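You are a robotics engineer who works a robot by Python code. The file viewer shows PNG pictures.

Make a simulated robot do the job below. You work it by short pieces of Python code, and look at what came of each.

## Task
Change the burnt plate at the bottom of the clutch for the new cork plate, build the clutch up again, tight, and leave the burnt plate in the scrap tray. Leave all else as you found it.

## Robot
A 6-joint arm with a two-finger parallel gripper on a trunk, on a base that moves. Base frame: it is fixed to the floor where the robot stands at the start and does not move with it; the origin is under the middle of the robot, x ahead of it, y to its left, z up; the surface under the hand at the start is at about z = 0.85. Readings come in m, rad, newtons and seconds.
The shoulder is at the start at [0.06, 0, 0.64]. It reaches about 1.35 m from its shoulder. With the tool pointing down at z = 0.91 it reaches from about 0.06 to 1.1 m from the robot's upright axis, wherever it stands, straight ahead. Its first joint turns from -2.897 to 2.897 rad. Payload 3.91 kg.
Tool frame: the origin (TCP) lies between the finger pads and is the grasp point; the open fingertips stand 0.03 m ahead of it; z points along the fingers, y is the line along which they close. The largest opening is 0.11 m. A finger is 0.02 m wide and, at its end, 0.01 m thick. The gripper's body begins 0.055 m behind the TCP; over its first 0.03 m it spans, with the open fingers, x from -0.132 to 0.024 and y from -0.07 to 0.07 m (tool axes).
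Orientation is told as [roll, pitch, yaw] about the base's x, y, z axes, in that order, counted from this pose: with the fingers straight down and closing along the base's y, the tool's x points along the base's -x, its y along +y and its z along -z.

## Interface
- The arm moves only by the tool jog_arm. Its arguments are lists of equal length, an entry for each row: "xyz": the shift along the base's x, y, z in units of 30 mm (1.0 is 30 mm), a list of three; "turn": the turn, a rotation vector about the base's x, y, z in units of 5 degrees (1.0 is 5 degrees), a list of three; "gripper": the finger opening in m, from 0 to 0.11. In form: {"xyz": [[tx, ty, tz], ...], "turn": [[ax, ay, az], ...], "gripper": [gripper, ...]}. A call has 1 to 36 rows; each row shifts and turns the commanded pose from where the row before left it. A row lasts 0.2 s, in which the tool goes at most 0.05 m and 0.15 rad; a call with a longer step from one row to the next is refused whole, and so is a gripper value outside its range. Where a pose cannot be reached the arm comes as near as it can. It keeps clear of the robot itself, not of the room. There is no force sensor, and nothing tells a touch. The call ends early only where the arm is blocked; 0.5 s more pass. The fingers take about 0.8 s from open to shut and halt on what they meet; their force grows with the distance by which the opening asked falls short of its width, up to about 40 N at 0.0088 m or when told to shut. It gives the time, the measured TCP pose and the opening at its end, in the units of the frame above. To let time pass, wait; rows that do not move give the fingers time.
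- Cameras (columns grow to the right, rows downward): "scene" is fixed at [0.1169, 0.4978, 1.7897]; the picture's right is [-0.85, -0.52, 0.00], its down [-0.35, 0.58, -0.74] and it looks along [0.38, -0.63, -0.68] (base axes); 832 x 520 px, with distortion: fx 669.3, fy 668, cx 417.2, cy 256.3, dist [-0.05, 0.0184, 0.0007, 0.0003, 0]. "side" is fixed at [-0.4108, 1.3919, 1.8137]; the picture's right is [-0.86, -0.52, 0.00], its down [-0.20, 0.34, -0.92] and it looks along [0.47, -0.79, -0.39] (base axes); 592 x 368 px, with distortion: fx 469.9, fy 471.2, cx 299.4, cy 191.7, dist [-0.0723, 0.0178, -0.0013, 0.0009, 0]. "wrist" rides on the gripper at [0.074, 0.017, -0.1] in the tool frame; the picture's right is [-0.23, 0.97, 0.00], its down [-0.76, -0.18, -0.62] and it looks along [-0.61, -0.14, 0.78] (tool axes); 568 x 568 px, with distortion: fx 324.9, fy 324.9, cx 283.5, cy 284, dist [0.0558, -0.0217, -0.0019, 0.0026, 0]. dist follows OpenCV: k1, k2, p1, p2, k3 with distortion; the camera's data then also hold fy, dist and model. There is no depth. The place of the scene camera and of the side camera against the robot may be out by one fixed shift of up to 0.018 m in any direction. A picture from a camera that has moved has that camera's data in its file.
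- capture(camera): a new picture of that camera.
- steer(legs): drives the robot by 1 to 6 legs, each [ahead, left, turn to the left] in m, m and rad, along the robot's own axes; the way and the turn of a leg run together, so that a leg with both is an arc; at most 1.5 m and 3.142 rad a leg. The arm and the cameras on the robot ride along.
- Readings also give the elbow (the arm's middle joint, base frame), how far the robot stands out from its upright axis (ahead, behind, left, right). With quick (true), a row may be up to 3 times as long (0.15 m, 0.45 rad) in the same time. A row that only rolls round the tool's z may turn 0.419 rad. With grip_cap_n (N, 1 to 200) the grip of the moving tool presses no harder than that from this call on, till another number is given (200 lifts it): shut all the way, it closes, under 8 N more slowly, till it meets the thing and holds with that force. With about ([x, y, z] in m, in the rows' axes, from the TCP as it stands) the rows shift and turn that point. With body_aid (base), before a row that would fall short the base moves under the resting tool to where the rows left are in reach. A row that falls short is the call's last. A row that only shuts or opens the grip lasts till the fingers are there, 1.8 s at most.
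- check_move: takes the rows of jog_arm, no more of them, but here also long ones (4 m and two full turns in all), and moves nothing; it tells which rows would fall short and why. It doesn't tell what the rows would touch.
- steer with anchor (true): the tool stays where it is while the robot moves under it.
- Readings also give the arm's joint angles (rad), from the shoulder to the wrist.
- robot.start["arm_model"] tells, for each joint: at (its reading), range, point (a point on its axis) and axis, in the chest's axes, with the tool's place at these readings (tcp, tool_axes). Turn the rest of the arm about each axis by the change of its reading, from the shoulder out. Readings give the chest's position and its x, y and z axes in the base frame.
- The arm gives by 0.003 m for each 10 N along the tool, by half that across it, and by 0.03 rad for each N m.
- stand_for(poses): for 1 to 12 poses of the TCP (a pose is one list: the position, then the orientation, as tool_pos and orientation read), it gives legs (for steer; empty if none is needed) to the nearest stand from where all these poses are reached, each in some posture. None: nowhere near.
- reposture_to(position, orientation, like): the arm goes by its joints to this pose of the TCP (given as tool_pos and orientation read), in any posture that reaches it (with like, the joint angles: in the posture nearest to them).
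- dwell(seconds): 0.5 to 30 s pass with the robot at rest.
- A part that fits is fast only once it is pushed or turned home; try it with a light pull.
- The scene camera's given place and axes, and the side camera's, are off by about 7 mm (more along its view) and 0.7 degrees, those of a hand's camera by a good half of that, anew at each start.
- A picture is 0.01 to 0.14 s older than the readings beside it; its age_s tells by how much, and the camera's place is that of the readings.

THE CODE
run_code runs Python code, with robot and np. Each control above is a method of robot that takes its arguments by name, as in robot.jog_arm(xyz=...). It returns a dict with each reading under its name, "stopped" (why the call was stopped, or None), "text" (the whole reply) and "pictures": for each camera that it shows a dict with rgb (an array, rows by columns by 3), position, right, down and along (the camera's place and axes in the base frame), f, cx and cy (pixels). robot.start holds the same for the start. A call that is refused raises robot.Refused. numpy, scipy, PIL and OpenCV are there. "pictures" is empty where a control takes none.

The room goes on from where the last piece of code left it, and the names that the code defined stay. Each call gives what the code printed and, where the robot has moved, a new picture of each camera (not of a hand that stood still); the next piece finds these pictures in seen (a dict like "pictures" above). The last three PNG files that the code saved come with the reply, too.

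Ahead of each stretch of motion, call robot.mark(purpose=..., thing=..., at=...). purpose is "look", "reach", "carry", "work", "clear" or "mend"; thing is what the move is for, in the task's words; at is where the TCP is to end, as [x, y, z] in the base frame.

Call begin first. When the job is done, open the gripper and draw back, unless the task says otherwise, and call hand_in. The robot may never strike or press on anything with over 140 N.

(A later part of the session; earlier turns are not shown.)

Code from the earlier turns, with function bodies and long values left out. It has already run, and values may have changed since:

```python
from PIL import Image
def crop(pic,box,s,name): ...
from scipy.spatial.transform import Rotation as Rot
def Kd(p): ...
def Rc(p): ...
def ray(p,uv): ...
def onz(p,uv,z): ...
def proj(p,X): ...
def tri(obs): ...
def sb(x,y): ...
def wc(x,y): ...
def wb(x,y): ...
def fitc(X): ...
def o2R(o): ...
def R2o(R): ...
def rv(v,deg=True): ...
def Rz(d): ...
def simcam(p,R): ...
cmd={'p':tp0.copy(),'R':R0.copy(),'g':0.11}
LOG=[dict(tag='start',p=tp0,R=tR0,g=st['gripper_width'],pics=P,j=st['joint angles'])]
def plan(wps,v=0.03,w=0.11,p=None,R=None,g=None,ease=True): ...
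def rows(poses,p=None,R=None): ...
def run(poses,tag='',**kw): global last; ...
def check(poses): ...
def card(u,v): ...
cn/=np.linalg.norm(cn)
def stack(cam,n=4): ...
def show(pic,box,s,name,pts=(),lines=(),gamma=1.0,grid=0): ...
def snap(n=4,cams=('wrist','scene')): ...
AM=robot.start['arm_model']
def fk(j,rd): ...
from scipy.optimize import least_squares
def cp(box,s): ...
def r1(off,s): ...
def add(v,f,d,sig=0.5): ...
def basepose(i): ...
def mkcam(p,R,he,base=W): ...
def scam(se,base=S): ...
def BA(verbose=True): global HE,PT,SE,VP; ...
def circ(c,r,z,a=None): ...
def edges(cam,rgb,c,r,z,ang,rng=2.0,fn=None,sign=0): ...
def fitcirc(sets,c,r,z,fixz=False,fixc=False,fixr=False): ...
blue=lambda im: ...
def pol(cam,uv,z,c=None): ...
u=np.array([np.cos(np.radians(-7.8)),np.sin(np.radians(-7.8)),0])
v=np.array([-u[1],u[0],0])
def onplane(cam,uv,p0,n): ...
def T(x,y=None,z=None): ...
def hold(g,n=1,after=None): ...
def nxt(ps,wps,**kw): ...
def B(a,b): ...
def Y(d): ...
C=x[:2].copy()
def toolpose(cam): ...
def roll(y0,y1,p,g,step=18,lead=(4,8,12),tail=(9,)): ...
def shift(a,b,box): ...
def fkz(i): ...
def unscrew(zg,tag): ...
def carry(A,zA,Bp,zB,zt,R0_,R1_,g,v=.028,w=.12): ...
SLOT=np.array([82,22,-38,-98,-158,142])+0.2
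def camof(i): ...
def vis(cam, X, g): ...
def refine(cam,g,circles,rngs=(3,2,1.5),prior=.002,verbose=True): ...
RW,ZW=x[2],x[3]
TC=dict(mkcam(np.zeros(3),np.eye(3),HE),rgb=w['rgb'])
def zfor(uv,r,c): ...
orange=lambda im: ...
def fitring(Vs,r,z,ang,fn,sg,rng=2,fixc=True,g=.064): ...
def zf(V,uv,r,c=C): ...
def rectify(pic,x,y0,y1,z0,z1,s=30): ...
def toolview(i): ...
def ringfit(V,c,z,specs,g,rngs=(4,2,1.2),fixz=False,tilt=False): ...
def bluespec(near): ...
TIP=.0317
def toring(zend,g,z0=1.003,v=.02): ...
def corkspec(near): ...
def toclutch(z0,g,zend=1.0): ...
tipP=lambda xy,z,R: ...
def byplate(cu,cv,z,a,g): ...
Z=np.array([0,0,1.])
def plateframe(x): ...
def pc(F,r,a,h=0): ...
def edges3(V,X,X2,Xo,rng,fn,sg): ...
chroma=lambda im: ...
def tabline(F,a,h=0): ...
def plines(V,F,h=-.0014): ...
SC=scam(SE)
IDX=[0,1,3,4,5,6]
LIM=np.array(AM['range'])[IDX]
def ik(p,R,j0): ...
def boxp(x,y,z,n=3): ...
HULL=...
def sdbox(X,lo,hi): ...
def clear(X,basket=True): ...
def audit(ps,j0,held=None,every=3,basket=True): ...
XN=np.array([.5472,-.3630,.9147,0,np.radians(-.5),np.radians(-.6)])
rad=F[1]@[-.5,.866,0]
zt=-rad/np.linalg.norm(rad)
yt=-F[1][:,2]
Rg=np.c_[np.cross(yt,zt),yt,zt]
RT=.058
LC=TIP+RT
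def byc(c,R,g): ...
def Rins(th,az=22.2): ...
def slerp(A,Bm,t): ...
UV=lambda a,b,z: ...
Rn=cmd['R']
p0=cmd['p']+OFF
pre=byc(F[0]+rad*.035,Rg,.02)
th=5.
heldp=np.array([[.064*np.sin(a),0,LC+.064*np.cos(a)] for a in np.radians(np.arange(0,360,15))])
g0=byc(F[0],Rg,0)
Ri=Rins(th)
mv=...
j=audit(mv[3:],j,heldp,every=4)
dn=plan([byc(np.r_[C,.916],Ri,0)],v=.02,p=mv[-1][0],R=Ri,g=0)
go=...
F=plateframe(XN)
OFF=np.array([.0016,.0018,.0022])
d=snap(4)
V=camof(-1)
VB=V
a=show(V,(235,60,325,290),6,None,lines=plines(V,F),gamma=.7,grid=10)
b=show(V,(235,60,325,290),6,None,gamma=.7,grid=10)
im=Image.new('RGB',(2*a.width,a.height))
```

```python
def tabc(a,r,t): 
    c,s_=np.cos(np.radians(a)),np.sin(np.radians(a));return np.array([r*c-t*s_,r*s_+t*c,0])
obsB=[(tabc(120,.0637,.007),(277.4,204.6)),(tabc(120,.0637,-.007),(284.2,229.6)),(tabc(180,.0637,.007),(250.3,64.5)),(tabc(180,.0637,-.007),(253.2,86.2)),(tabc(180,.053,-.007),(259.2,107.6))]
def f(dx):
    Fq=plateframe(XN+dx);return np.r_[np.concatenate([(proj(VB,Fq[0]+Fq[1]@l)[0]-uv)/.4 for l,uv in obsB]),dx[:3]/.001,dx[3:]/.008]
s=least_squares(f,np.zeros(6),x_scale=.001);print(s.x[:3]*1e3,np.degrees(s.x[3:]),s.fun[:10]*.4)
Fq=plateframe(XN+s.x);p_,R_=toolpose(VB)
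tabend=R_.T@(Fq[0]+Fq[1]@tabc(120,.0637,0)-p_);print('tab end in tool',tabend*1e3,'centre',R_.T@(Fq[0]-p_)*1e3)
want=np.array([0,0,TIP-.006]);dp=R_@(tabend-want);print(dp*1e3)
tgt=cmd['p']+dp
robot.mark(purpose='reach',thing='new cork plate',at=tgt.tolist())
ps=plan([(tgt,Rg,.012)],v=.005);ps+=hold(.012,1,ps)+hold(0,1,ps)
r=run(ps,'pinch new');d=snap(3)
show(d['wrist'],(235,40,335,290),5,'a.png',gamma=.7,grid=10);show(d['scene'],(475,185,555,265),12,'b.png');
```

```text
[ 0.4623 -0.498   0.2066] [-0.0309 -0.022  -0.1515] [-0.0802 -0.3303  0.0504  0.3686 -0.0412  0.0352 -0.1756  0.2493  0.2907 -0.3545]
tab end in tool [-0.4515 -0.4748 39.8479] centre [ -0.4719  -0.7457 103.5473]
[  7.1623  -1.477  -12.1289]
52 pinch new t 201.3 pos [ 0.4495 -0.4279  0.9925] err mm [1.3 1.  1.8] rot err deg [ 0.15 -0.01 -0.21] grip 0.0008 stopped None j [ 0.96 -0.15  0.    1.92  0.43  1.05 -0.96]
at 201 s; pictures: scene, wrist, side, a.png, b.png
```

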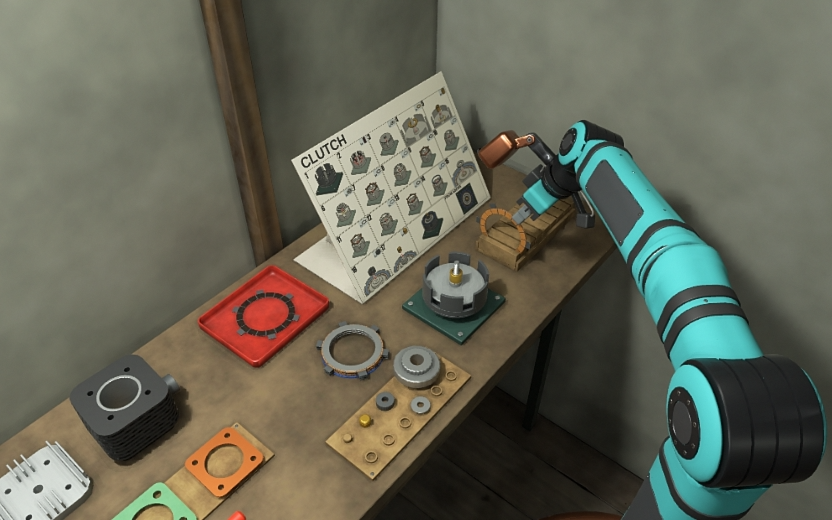

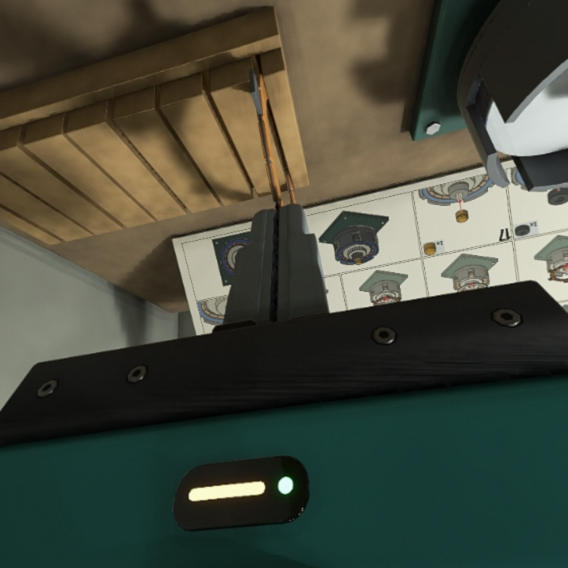

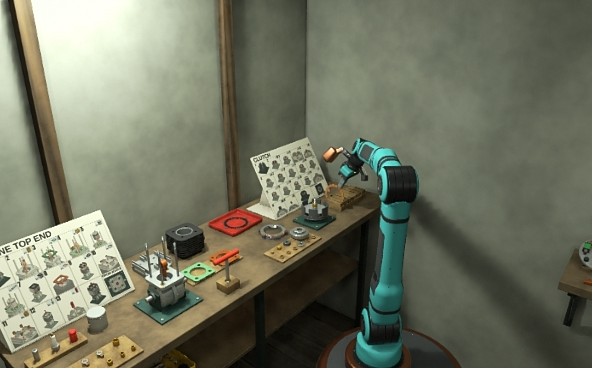

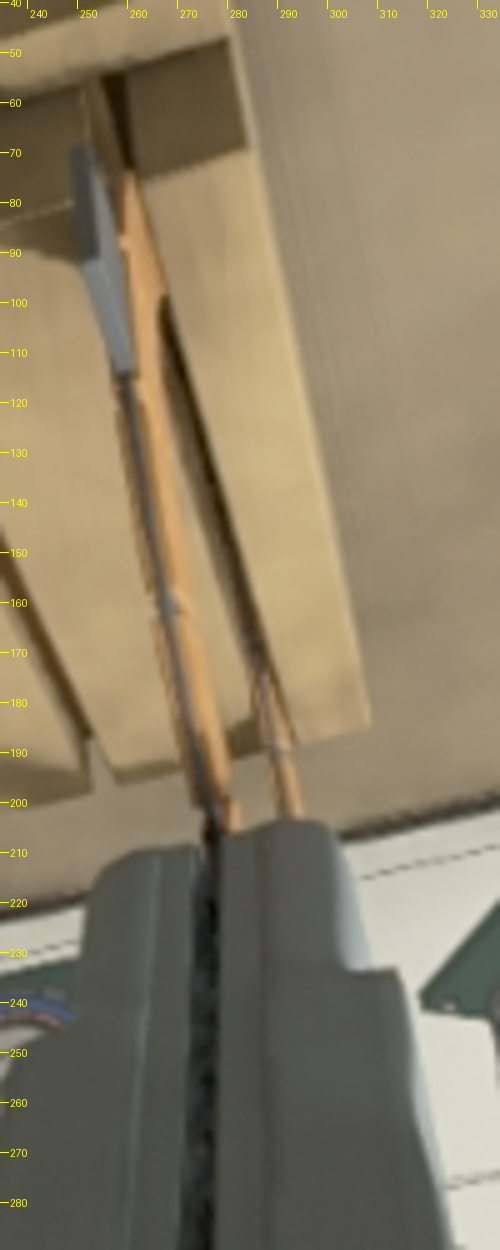

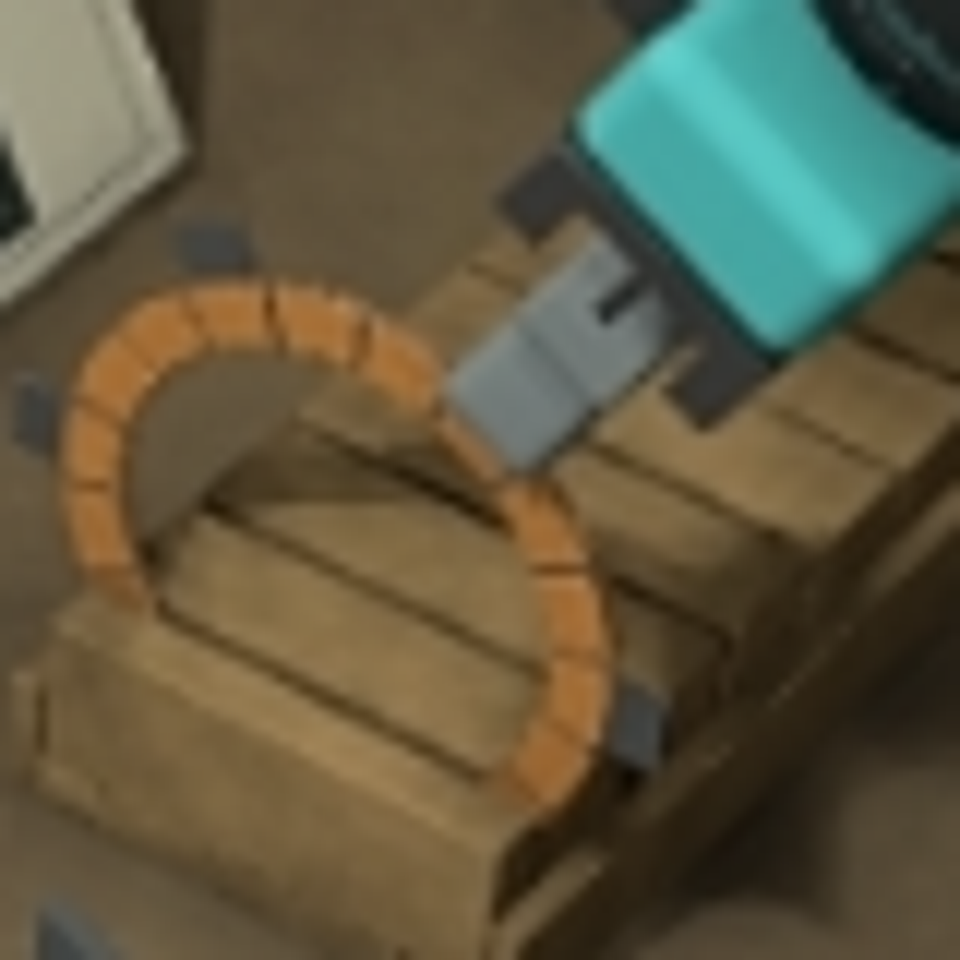

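```python
LC=TIP-.006+.0637
c0p=cmd['p']+OFF+Rg[:,2]*LC
Ri=Rins(4.)
robot.mark(purpose='carry',thing='new cork plate',at=byc(np.r_[C,.916],Ri,0)[0].tolist())
r=run(plan([byc(c0p+Z*.05,Rg,0)],v=.01),'lift new');d=snap(2)
a=LOG[52]['pics']['wrist']['rgb'][125:195,255:285];b=d['wrist']['rgb'][125:195,255:285]
ma=chroma(a.astype(float));mb=chroma(b.astype(float))
show(d['wrist'],(235,40,335,290),5,'a.png',gamma=.7,grid=10);show(d['scene'],(470,160,560,260),10,'b.png');
```

```text
53 lift new t 203.1 pos [ 0.4509 -0.4268  1.0419] err mm [2.7 2.1 1.2] rot err deg [ 0.07  0.11 -0.27] grip 0.0005 stopped None j [ 0.96 -0.16  0.    1.83  0.4   1.13 -0.92]
at 203 s; pictures: scene, wrist, side, a.png, b.png
```

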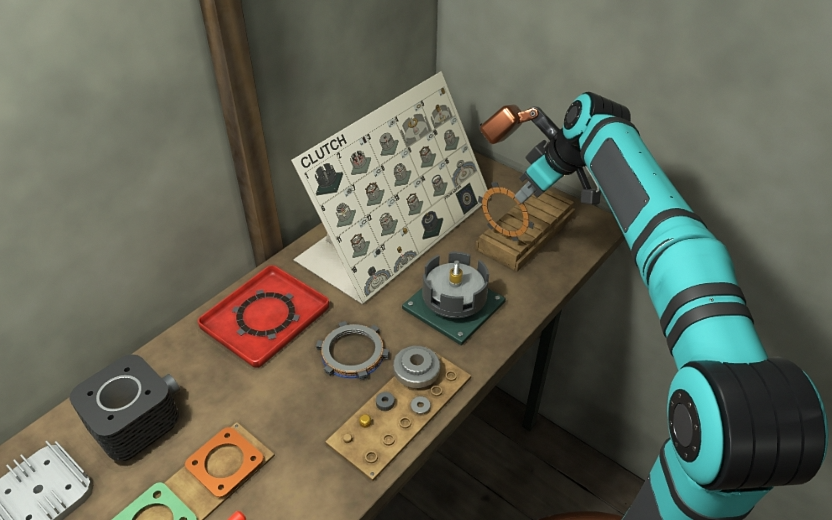

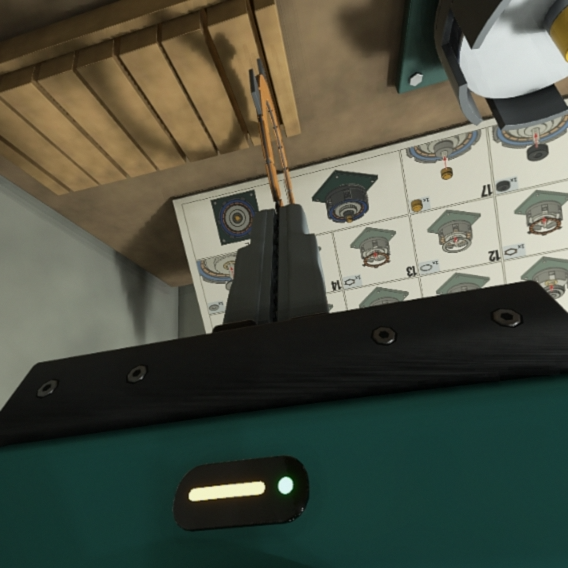

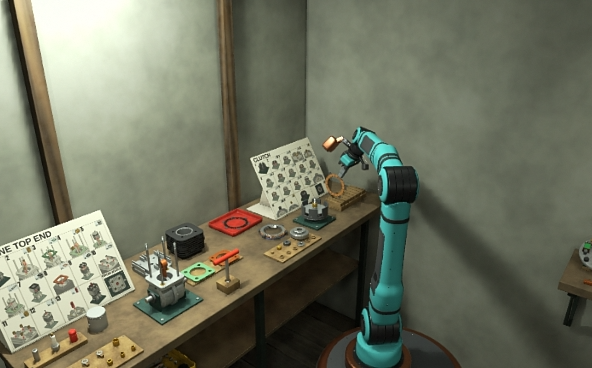

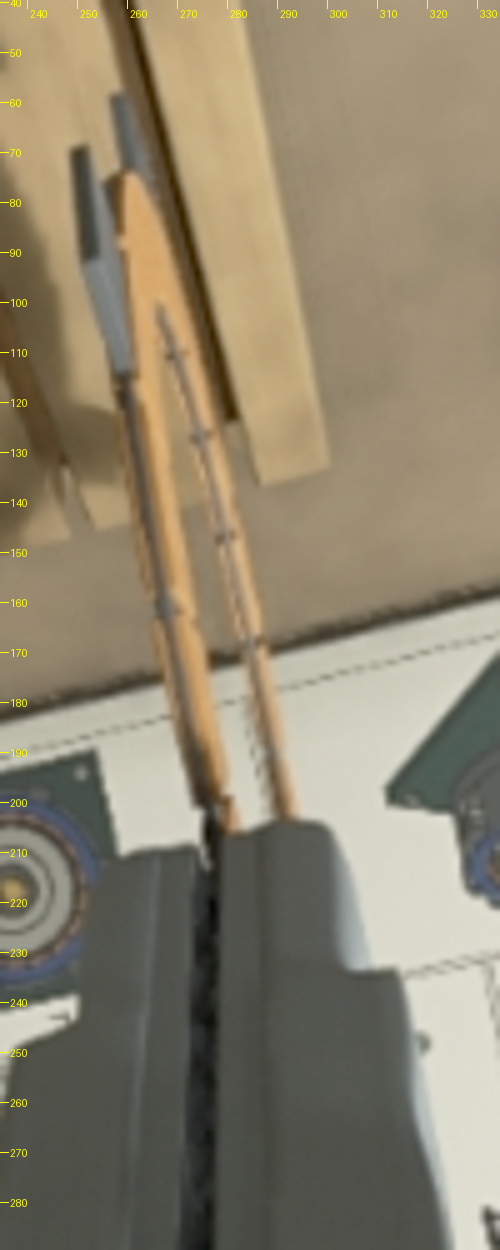

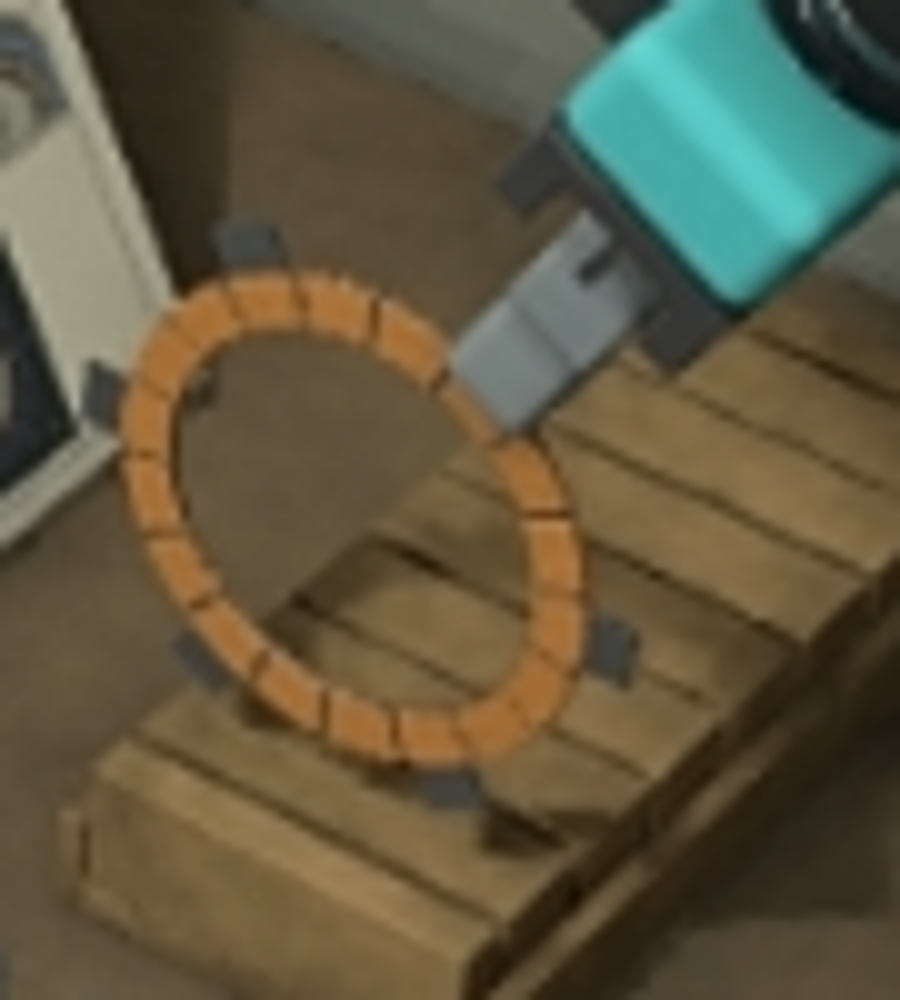

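```python
heldp=np.array([[.064*np.sin(a),0,LC+.064*np.cos(a)] for a in np.radians(np.arange(0,360,15))])
mv=plan([byc(UV(.541,-.34,.998),slerp(Rg,Ri,.35),0),byc(UV(.537,-.285,1.0),slerp(Rg,Ri,.85),0),byc(UV(.537,-.225,.992),Ri,0),byc(np.r_[C,.982],Ri,0)],v=.018,w=.08)
print(len(mv));audit(mv,last['joint angles'],heldp,every=10)
r=run(mv,'new over basket');d=snap(4)
V=camof(-1);p_,R_=toolpose(V);print(p_-cmd['p'],fkz(-1)-cmd['p'])
def heldF(p,R,x=np.zeros(6)):
    Rl=np.c_[[1,0,0],[0,0,1],[0,-1,0]]@rv([0,0,30]);Q=rv(x[3:],False);piv=np.array([0,0,TIP-.003])
    return p+R@(piv+x[:3]+Q@(np.array([0,0,LC])-piv)),R@Q@Rl
Fh=heldF(p_,R_)
def basketlines(V):
    L=[]
    for s in SLOT:
        a=np.arange(s+10,s+50.1,4);o=circ(C,RW,ZW,a);i=circ(C,.0552,ZW,a[::-1]);L.append(proj(V,np.r_[o,i,o[:1]]))
        for e in (s-10,s+10): L.append(proj(V,np.r_[circ(C,RW,ZW,[e]),circ(C,RW,.90,[e])]))
    return L+[proj(V,circ(C,.005,.961)),proj(V,circ(C,.0113,.938))]
show(V,(60,20,340,300),4.5,'a.png',lines=plines(V,Fh)+basketlines(V),gamma=.7,grid=20)
show(d['scene'],(405,210,525,320),10,'b.png',lines=plines(SC,Fh)+basketlines(SC));
```

```text
24
0 [ 0.447 -0.429  1.042] [ 0.97 -0.15  1.83  0.43  1.15 -0.92] 
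10 [ 0.424 -0.421  1.047] [ 1.16 -0.1   1.88  0.95  1.45 -0.73] 
20 [ 0.416 -0.347  1.002] [ 1.19 -0.16  2.21  1.46  1.54 -0.51] 
23 [ 0.422 -0.301  0.986] [ 1.14 -0.22  2.3   1.53  1.5  -0.51] 
max joint step 0.05 {'body': (np.float64(0.072), 'table', 23), 'copper': (np.float64(0.065), 'rack', 23), 'cam': (np.float64(0.131), 'basket', 23), 'wrist': (np.float64(0.1), 'table', 23), 'fingers': (np.float64(0.043), 'basket', 23), 'held': (np.float64(0.015), 'rack', 0)}
54 new over basket t 208.4 pos [ 0.4244 -0.3008  0.988 ] err mm [2.8 0.6 2. ] rot err deg [0.3  0.18 0.08] grip 0.0005 stopped None j [ 1.14 -0.22  0.    2.3   1.53  1.5  -0.5 ]
[0.0024 0.0012 0.0021] [0.0004 0.0005 0.0028]
at 208 s; pictures: scene, wrist, side, a.png, b.png
```

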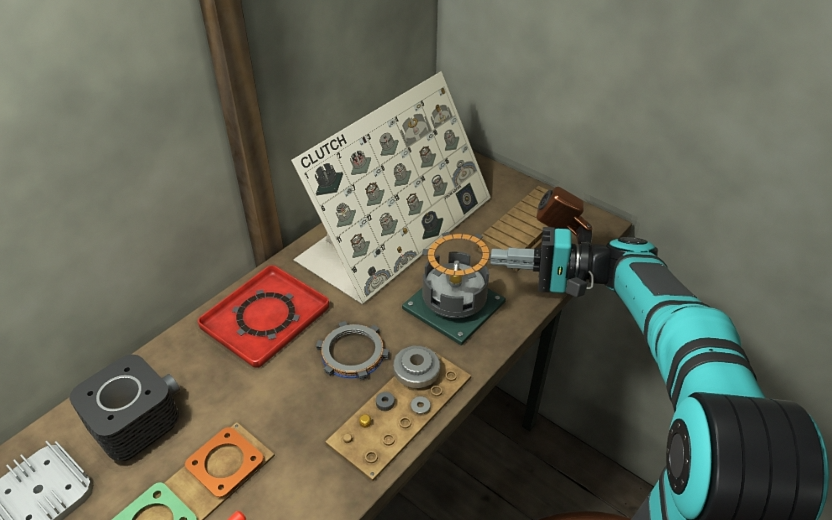

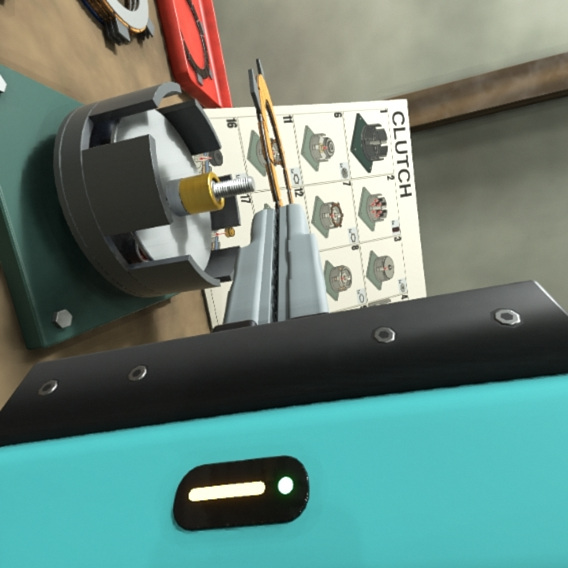

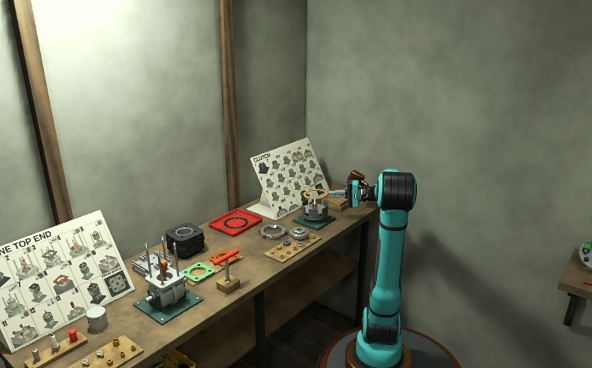

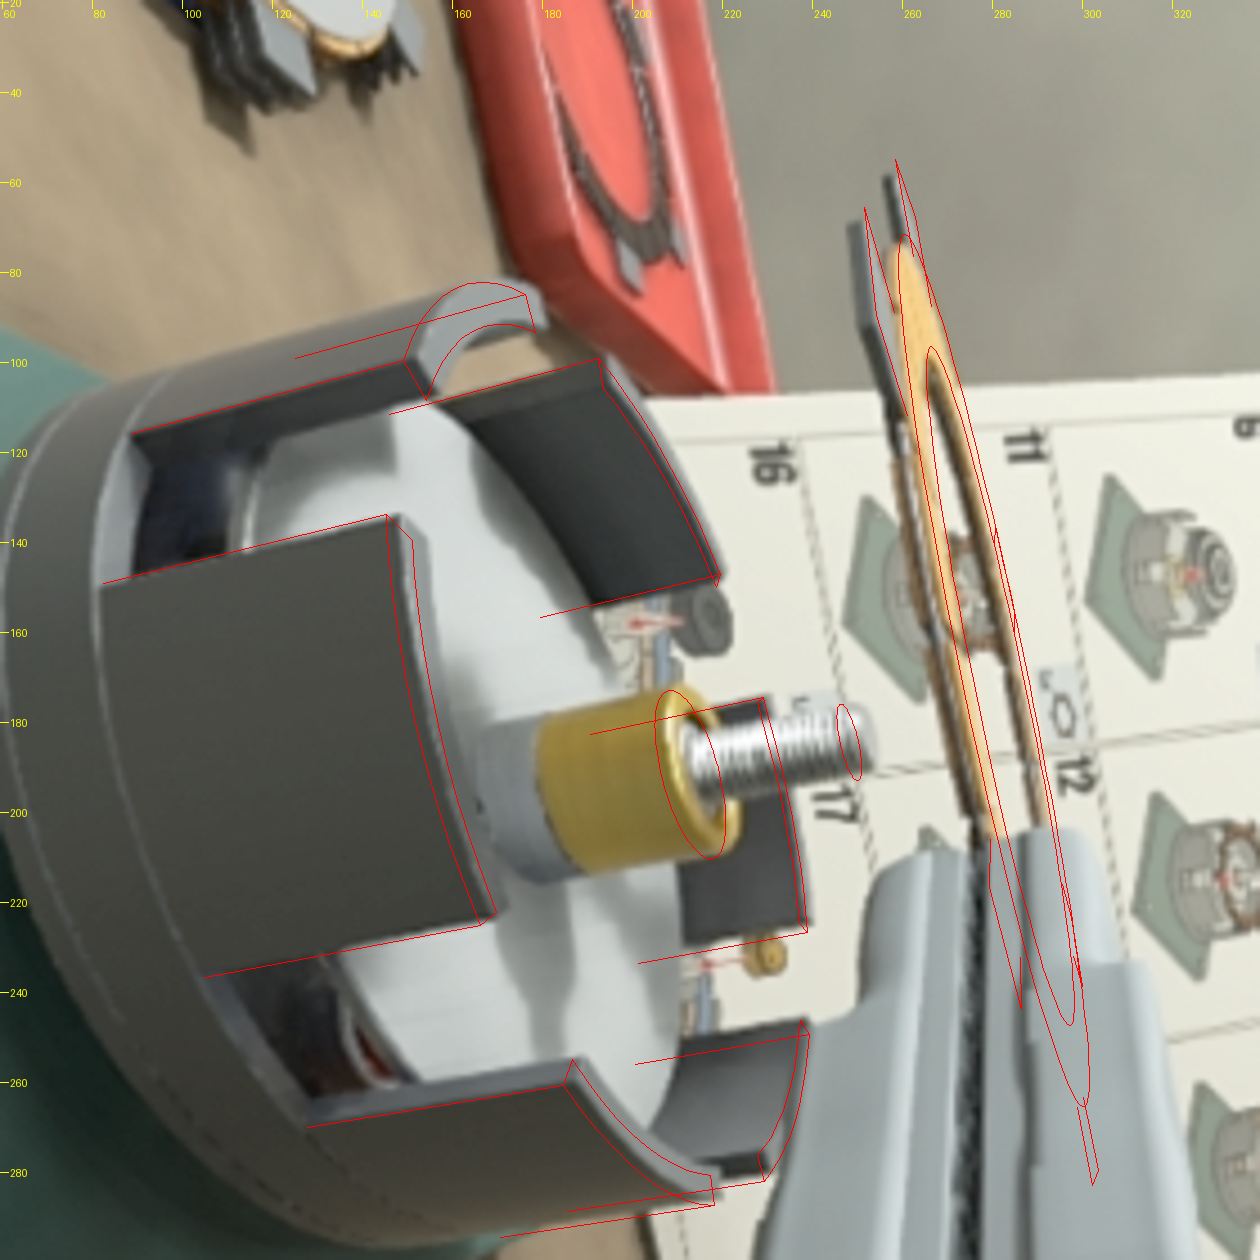

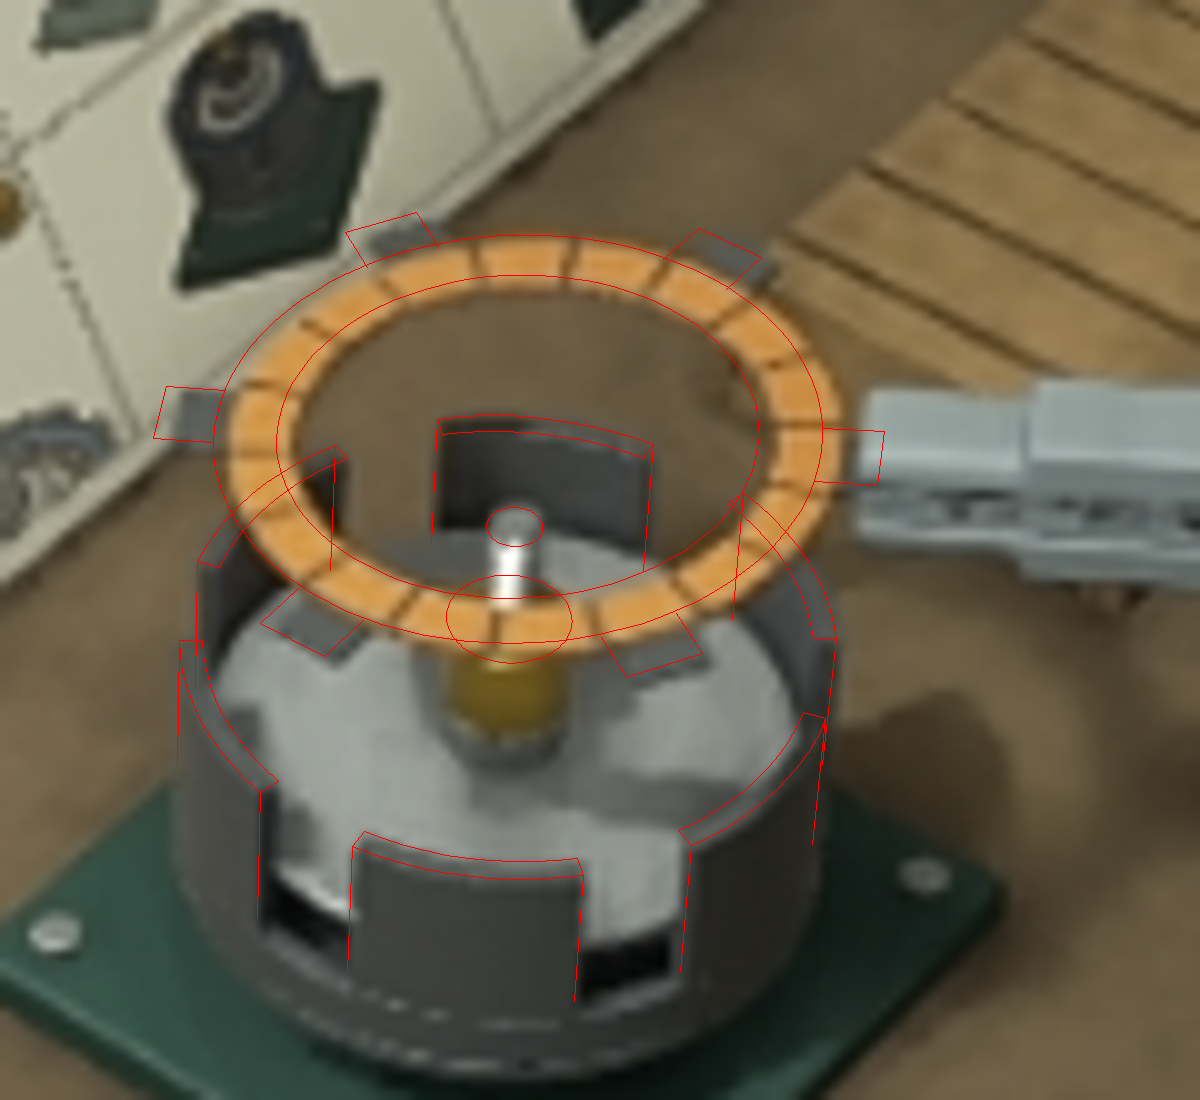

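```python
b54=cp((60,20),4.5)
V54=camof(54);SCp=dict(SC,rgb=LOG[54]['pics']['scene']['rgb'])
cor=[(RW,132.2,ZW,(412,358)),(RW,152.2,ZW,(395,514)),(.0552,152.2,ZW,(420,540)),(.0552,132.2,ZW,(436,398)),(RW,192.2,ZW,(488,923)),(.0552,192.2,ZW,(503,913)),(RW,212.2,ZW,(567,1083)),(.0552,212.2,ZW,(579,1062)),
     (RW,32.2,ZW,(721,573)),(RW,12.2,ZW,(768,697)),(RW,-27.8,ZW,(813,927)),(RW,-47.8,ZW,(809,1020)),(RW,92.2,ZW,(545,297))]
bobs=[(circ(C,r,z,[a])[0],np.array(b54(*q))) for r,a,z,q in cor[:-1]]+[(PT['bA'],np.array([64,318.7]))]
vl=[(132.2,(130,434)),(152.2,(100,587)),(192.2,(210,976)),(212.2,(308,1125))]
# local tab angles in heldF: gripped tab at 240
Fh=heldF(*toolpose(V54));print([ (a,proj(V54,tabline(Fh,a))[1:3].round(1).tolist()) for a in range(0,360,60)])
pobs=[((300,.0637,.007),b54(853,223)),((300,.0637,-.007),b54(867,328)),((300,.053,-.007),b54(896,420)),((0,.0637,-.007),b54(887,176))]
def jointfit(V,Sp,bobs,vl,pobs,x0=np.zeros(14)):
    p0,R0_=toolpose(V);x=x0.copy()
    def un(x):
        p,R=p0+x[:3],rv(x[3:6],False)@R0_;return mkcam(p,R,HE),heldF(p,R,x[6:12]),dict(Sp,cx=Sp['cx']+x[12]*1e3,cy=Sp['cy']+x[13]*1e3),p,R
    for rg in (2.5,1.5,1):
        Vc,Fq,Sc,_,_=un(x);ms=[]
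        for r,sg in ((.0423,1),(.0534,-1)):
            a=np.arange(0,360,4.);q,n,ok,st_=edges3(Sc,pc(Fq,r,a,-.0007),pc(Fq,r,a+.5,-.0007),pc(Fq,r+.001,a,-.0007),rg,lambda im:im[...,0],sg);ok&=st_>2.5;ms.append((r,a[ok],q[ok],n[ok]))
        def f(x):
            Vc,Fq,Sc,_,_=un(x)
            rr=[(proj(Vc,X)[0]-uv)/.6 for X,uv in bobs]
            for a,q in vl:
                l=proj(Vc,np.r_[circ(C,RW,.9,[a]),circ(C,RW,.93,[a])]);t=(l[1]-l[0])/np.linalg.norm(l[1]-l[0]);e=np.array(b54(*q))-l[0];rr.append([(t[0]*e[1]-t[1]*e[0])/.5])
            rr+=[(proj(Vc,Fq[0]+Fq[1]@tabc(*l))[0]-uv)/.4 for l,uv in pobs]
            rr+=[((proj(Sc,pc(Fq,r,a,-.0007))-q)*n).sum(1)/1. for r,a,q,n in ms]
            rr+=[(proj(Sc,X)[0]-uv)/.2 for X,uv in sobs]
            return np.r_[np.concatenate(rr),x[:3]/.002,x[3:6]/.003,x[6:9]/[.001,.0003,.001],x[9:12]/[.02,.01,.02]]
        s=least_squares(f,x,x_scale=.001,loss='soft_l1');x=s.x
    print('tool',x[:3]*1e3,np.degrees(x[3:6]),'plate',x[6:9]*1e3,np.degrees(x[9:12]),'scene px',x[12:]*1e3,'cost',s.cost)
    return x,un(x)
s54=cp((405,210),10)
sobs=[(PT['bA'],s54(926,875)),(PT['bD'],s54(55,934)),(circ(C,RW,ZW,[92.2])[0],s54(355,850)),(circ(C,RW,ZW,[132.2])[0],s54(584,880)),(circ(C,RW,ZW,[152.2])[0],s54(692,848)),(circ(C,RW,ZW,[72.2])[0],s54(262,793)),(np.r_[C,.9625],s54(516,522))]
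print([ (proj(SC,X)[0]-uv).round(2) for X,uv in sobs])
xj,(Vc,Fq,Sc,pj,Rj)=jointfit(V54,SCp,bobs,vl,pobs)
print('plate centre',Fq[0],'minus C',(Fq[0][:2]-C)*1e3,'normal',Fq[1][:,2]);print('tab azimuths',[round(np.degrees(np.arctan2(*(Fq[1]@tabc(a,1,0))[1::-1])),1) for a in range(0,360,60)])
tip=pj+Rj[:,2]*TIP;print('tip r',np.linalg.norm(tip[:2]-C),tip)
show(dict(Vc,rgb=V54['rgb']),(60,20,340,300),4.5,'a.png',lines=plines(Vc,Fq)+basketlines(Vc),gamma=.7)
show(Sc,(405,210,525,320),10,'b.png',lines=plines(Sc,Fq)+basketlines(Sc));
```

```text
[(0, [[261.7, 68.2], [257.2, 55.4]]), (60, [[284.0, 155.9], [279.7, 136.5]]), (120, [[299.2, 239.0], [296.9, 223.6]]), (180, [[301.2, 283.1], [302.5, 279.8]]), (240, [[277.9, 217.1], [285.1, 244.0]]), (300, [[249.9, 66.1], [252.7, 90.0]])]
[array([-0.23, -0.01]), array([ 0.19, -0.04]), array([-0.23, -0.33]), array([-0.05, -0.46]), array([-0.02, -0.23]), array([-0.13, -0.07]), array([-0.08, -0.12])]
tool [-1.4865  0.0512 -0.1241] [-0.0614  0.0465 -0.2027] plate [-0.366  -0.1572 -1.191 ] [ 0.1469 -0.5562 -0.2697] scene px [0.103  0.1863] cost 33.4396592479157
plate centre [ 0.5044 -0.2679  0.9814] minus C [-1.3893 -1.9882] normal [-0.0685 -0.0271 -0.9973]
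tab azimuths [np.float64(81.6), np.float64(21.6), np.float64(-38.5), np.float64(-98.4), np.float64(-158.4), np.float64(141.5)]
tip r 0.058377805577217654 [ 0.4518 -0.2882  0.9858]
at 208 s; pictures: a.png, b.png
```

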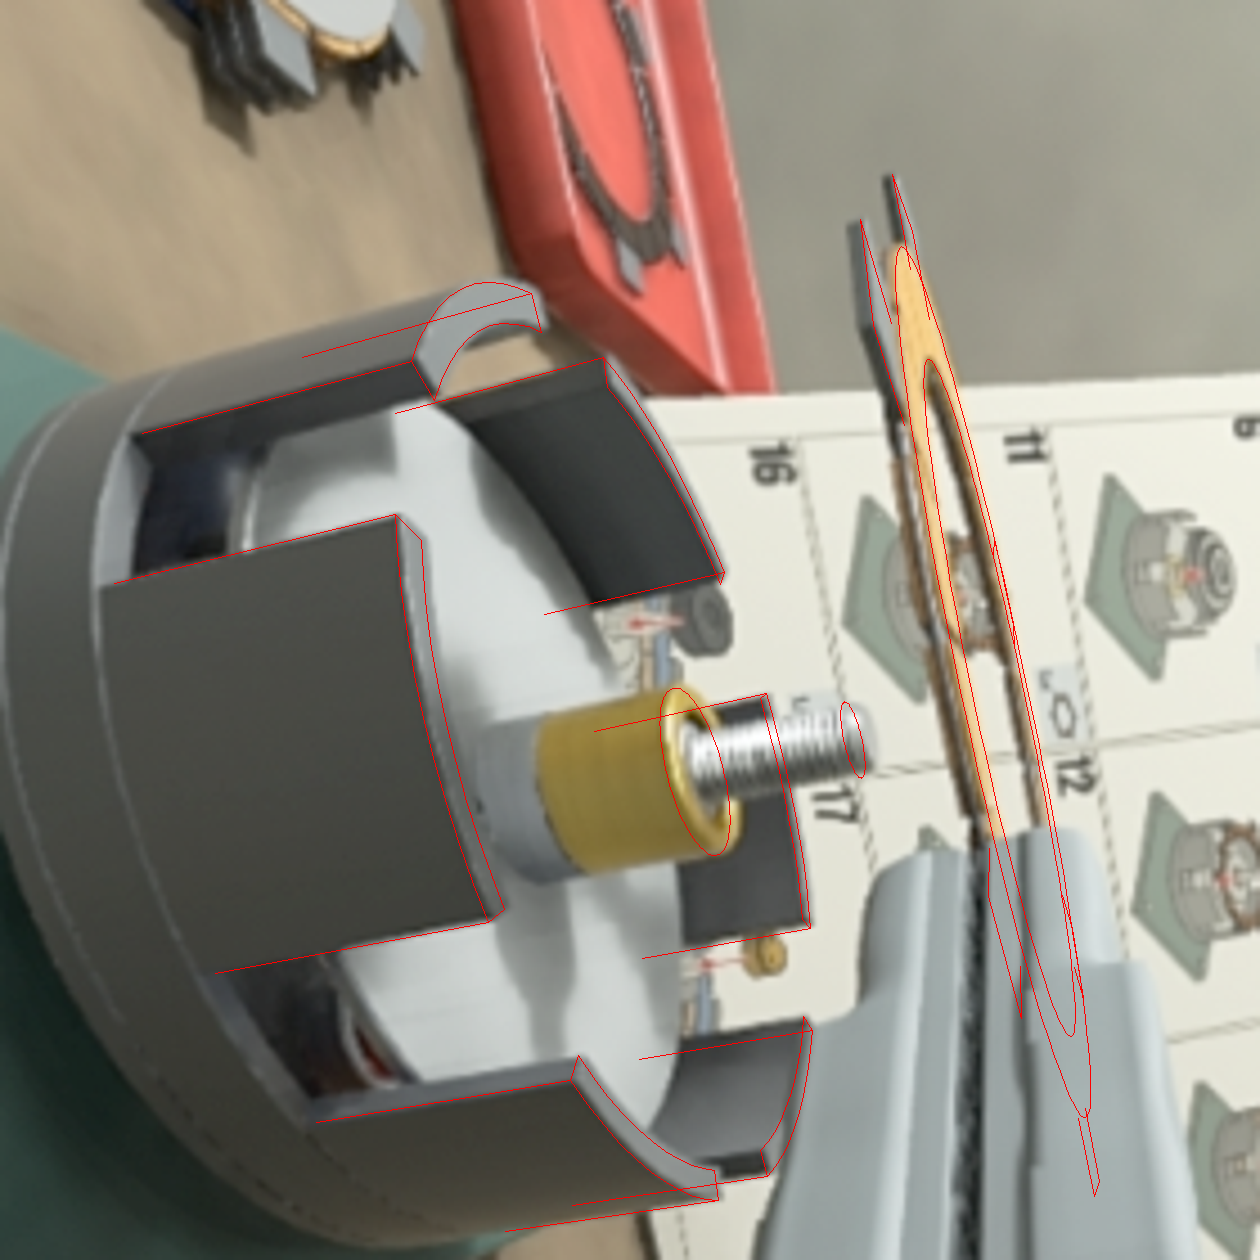

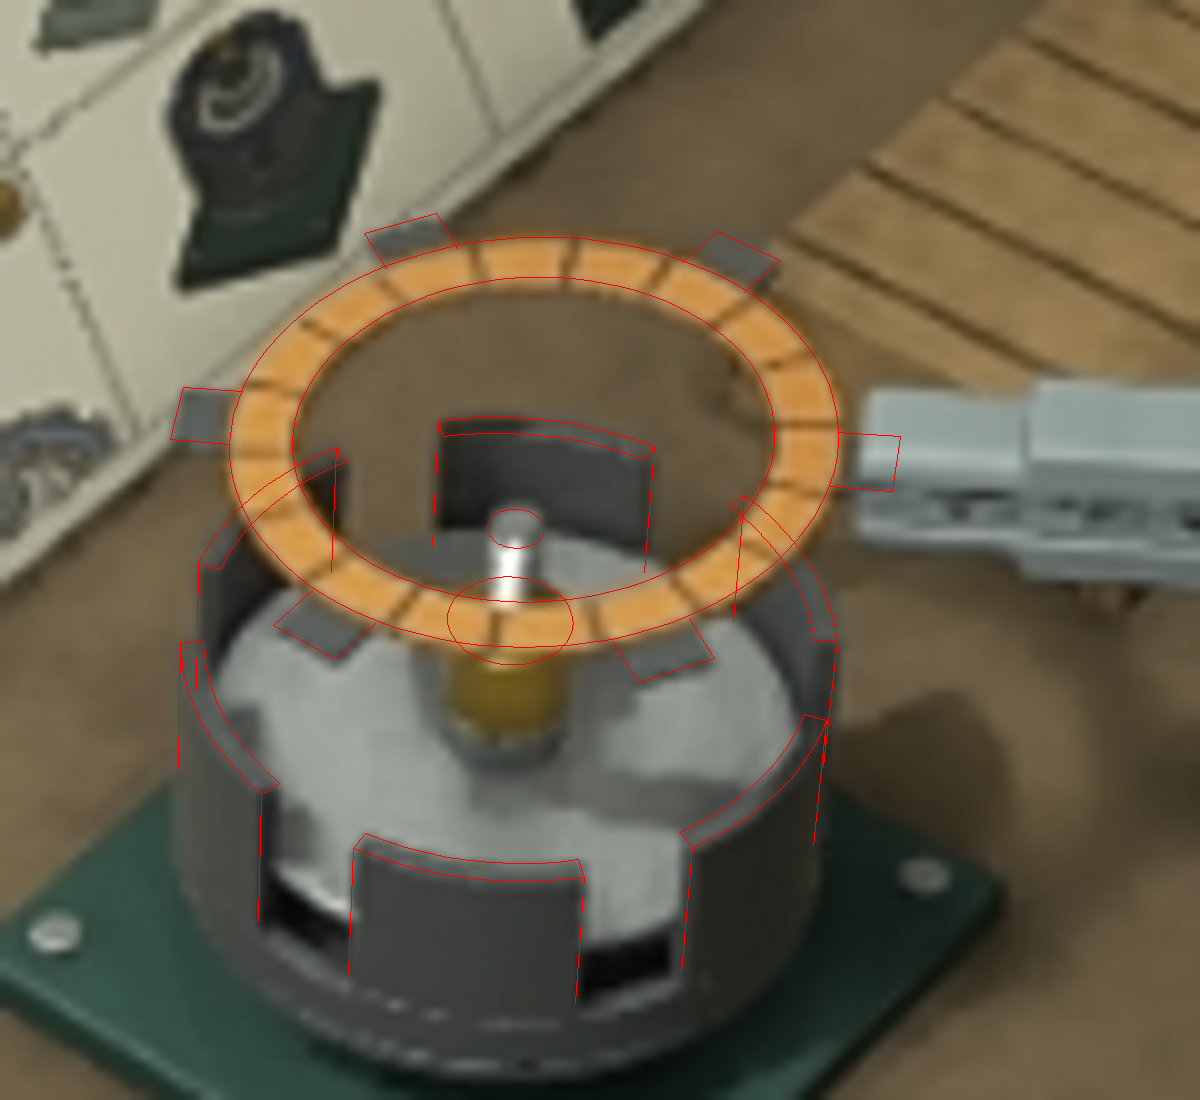

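```python
print('rail corners',onz(TC,[(537,281),(36,357)],-.055))
e22=np.array([np.cos(np.radians(22.2)),np.sin(np.radians(22.2)),0]);l22=np.array([-e22[1],e22[0],0])
goal=np.r_[C,.941]-e22*.0009-l22*.0002
Ri=Rz(.3)@Ri
cen_t=Rj.T@(Fq[0]-pj);print(cen_t)
cur=cmd['p']+cmd['R']@cen_t
tgt=cur+(goal-Fq[0])-Ri@cen_t
r=run(plan([(tgt,Ri,0)],v=.01),'new at rim');d=snap(4)
V55=camof(-1);p_,R_=toolpose(V55);print(p_-cmd['p'],fkz(-1)-cmd['p'])
pe=cmd['p']+(pj-LOG[54]['cp']);Re=Rj@LOG[54]['cR'].T@Ri
Ve=dict(mkcam(pe,Re,HE),rgb=V55['rgb']);Fe=heldF(pe,Re,xj[6:12]);Se=dict(Sc,rgb=d['scene']['rgb'])
show(Ve,(130,20,360,300),4.5,'a.png',lines=plines(Ve,Fe)+basketlines(Ve),gamma=.7)
show(Se,(410,230,520,320),11,'b.png',lines=plines(Se,Fe)+basketlines(Se));show(Se,(410,230,520,320),11,'c.png');
```

```text
rail corners [[ 0.0224  0.0542 -0.055 ]
 [ 0.0249 -0.0515 -0.055 ]]
[-0.001  -0.0003  0.0882]
55 new at rim t 210.3 pos [ 0.425  -0.2987  0.9487] err mm [2.6 1.6 3.1] rot err deg [ 0.3   0.18 -0.11] grip 0.0005 stopped None j [ 1.14 -0.19  0.    2.35  1.54  1.5  -0.58]
[0.0019 0.0015 0.0026] [-0.0005  0.0017  0.0037]
at 210 s; pictures: scene, wrist, side, a.png, b.png, c.png
```

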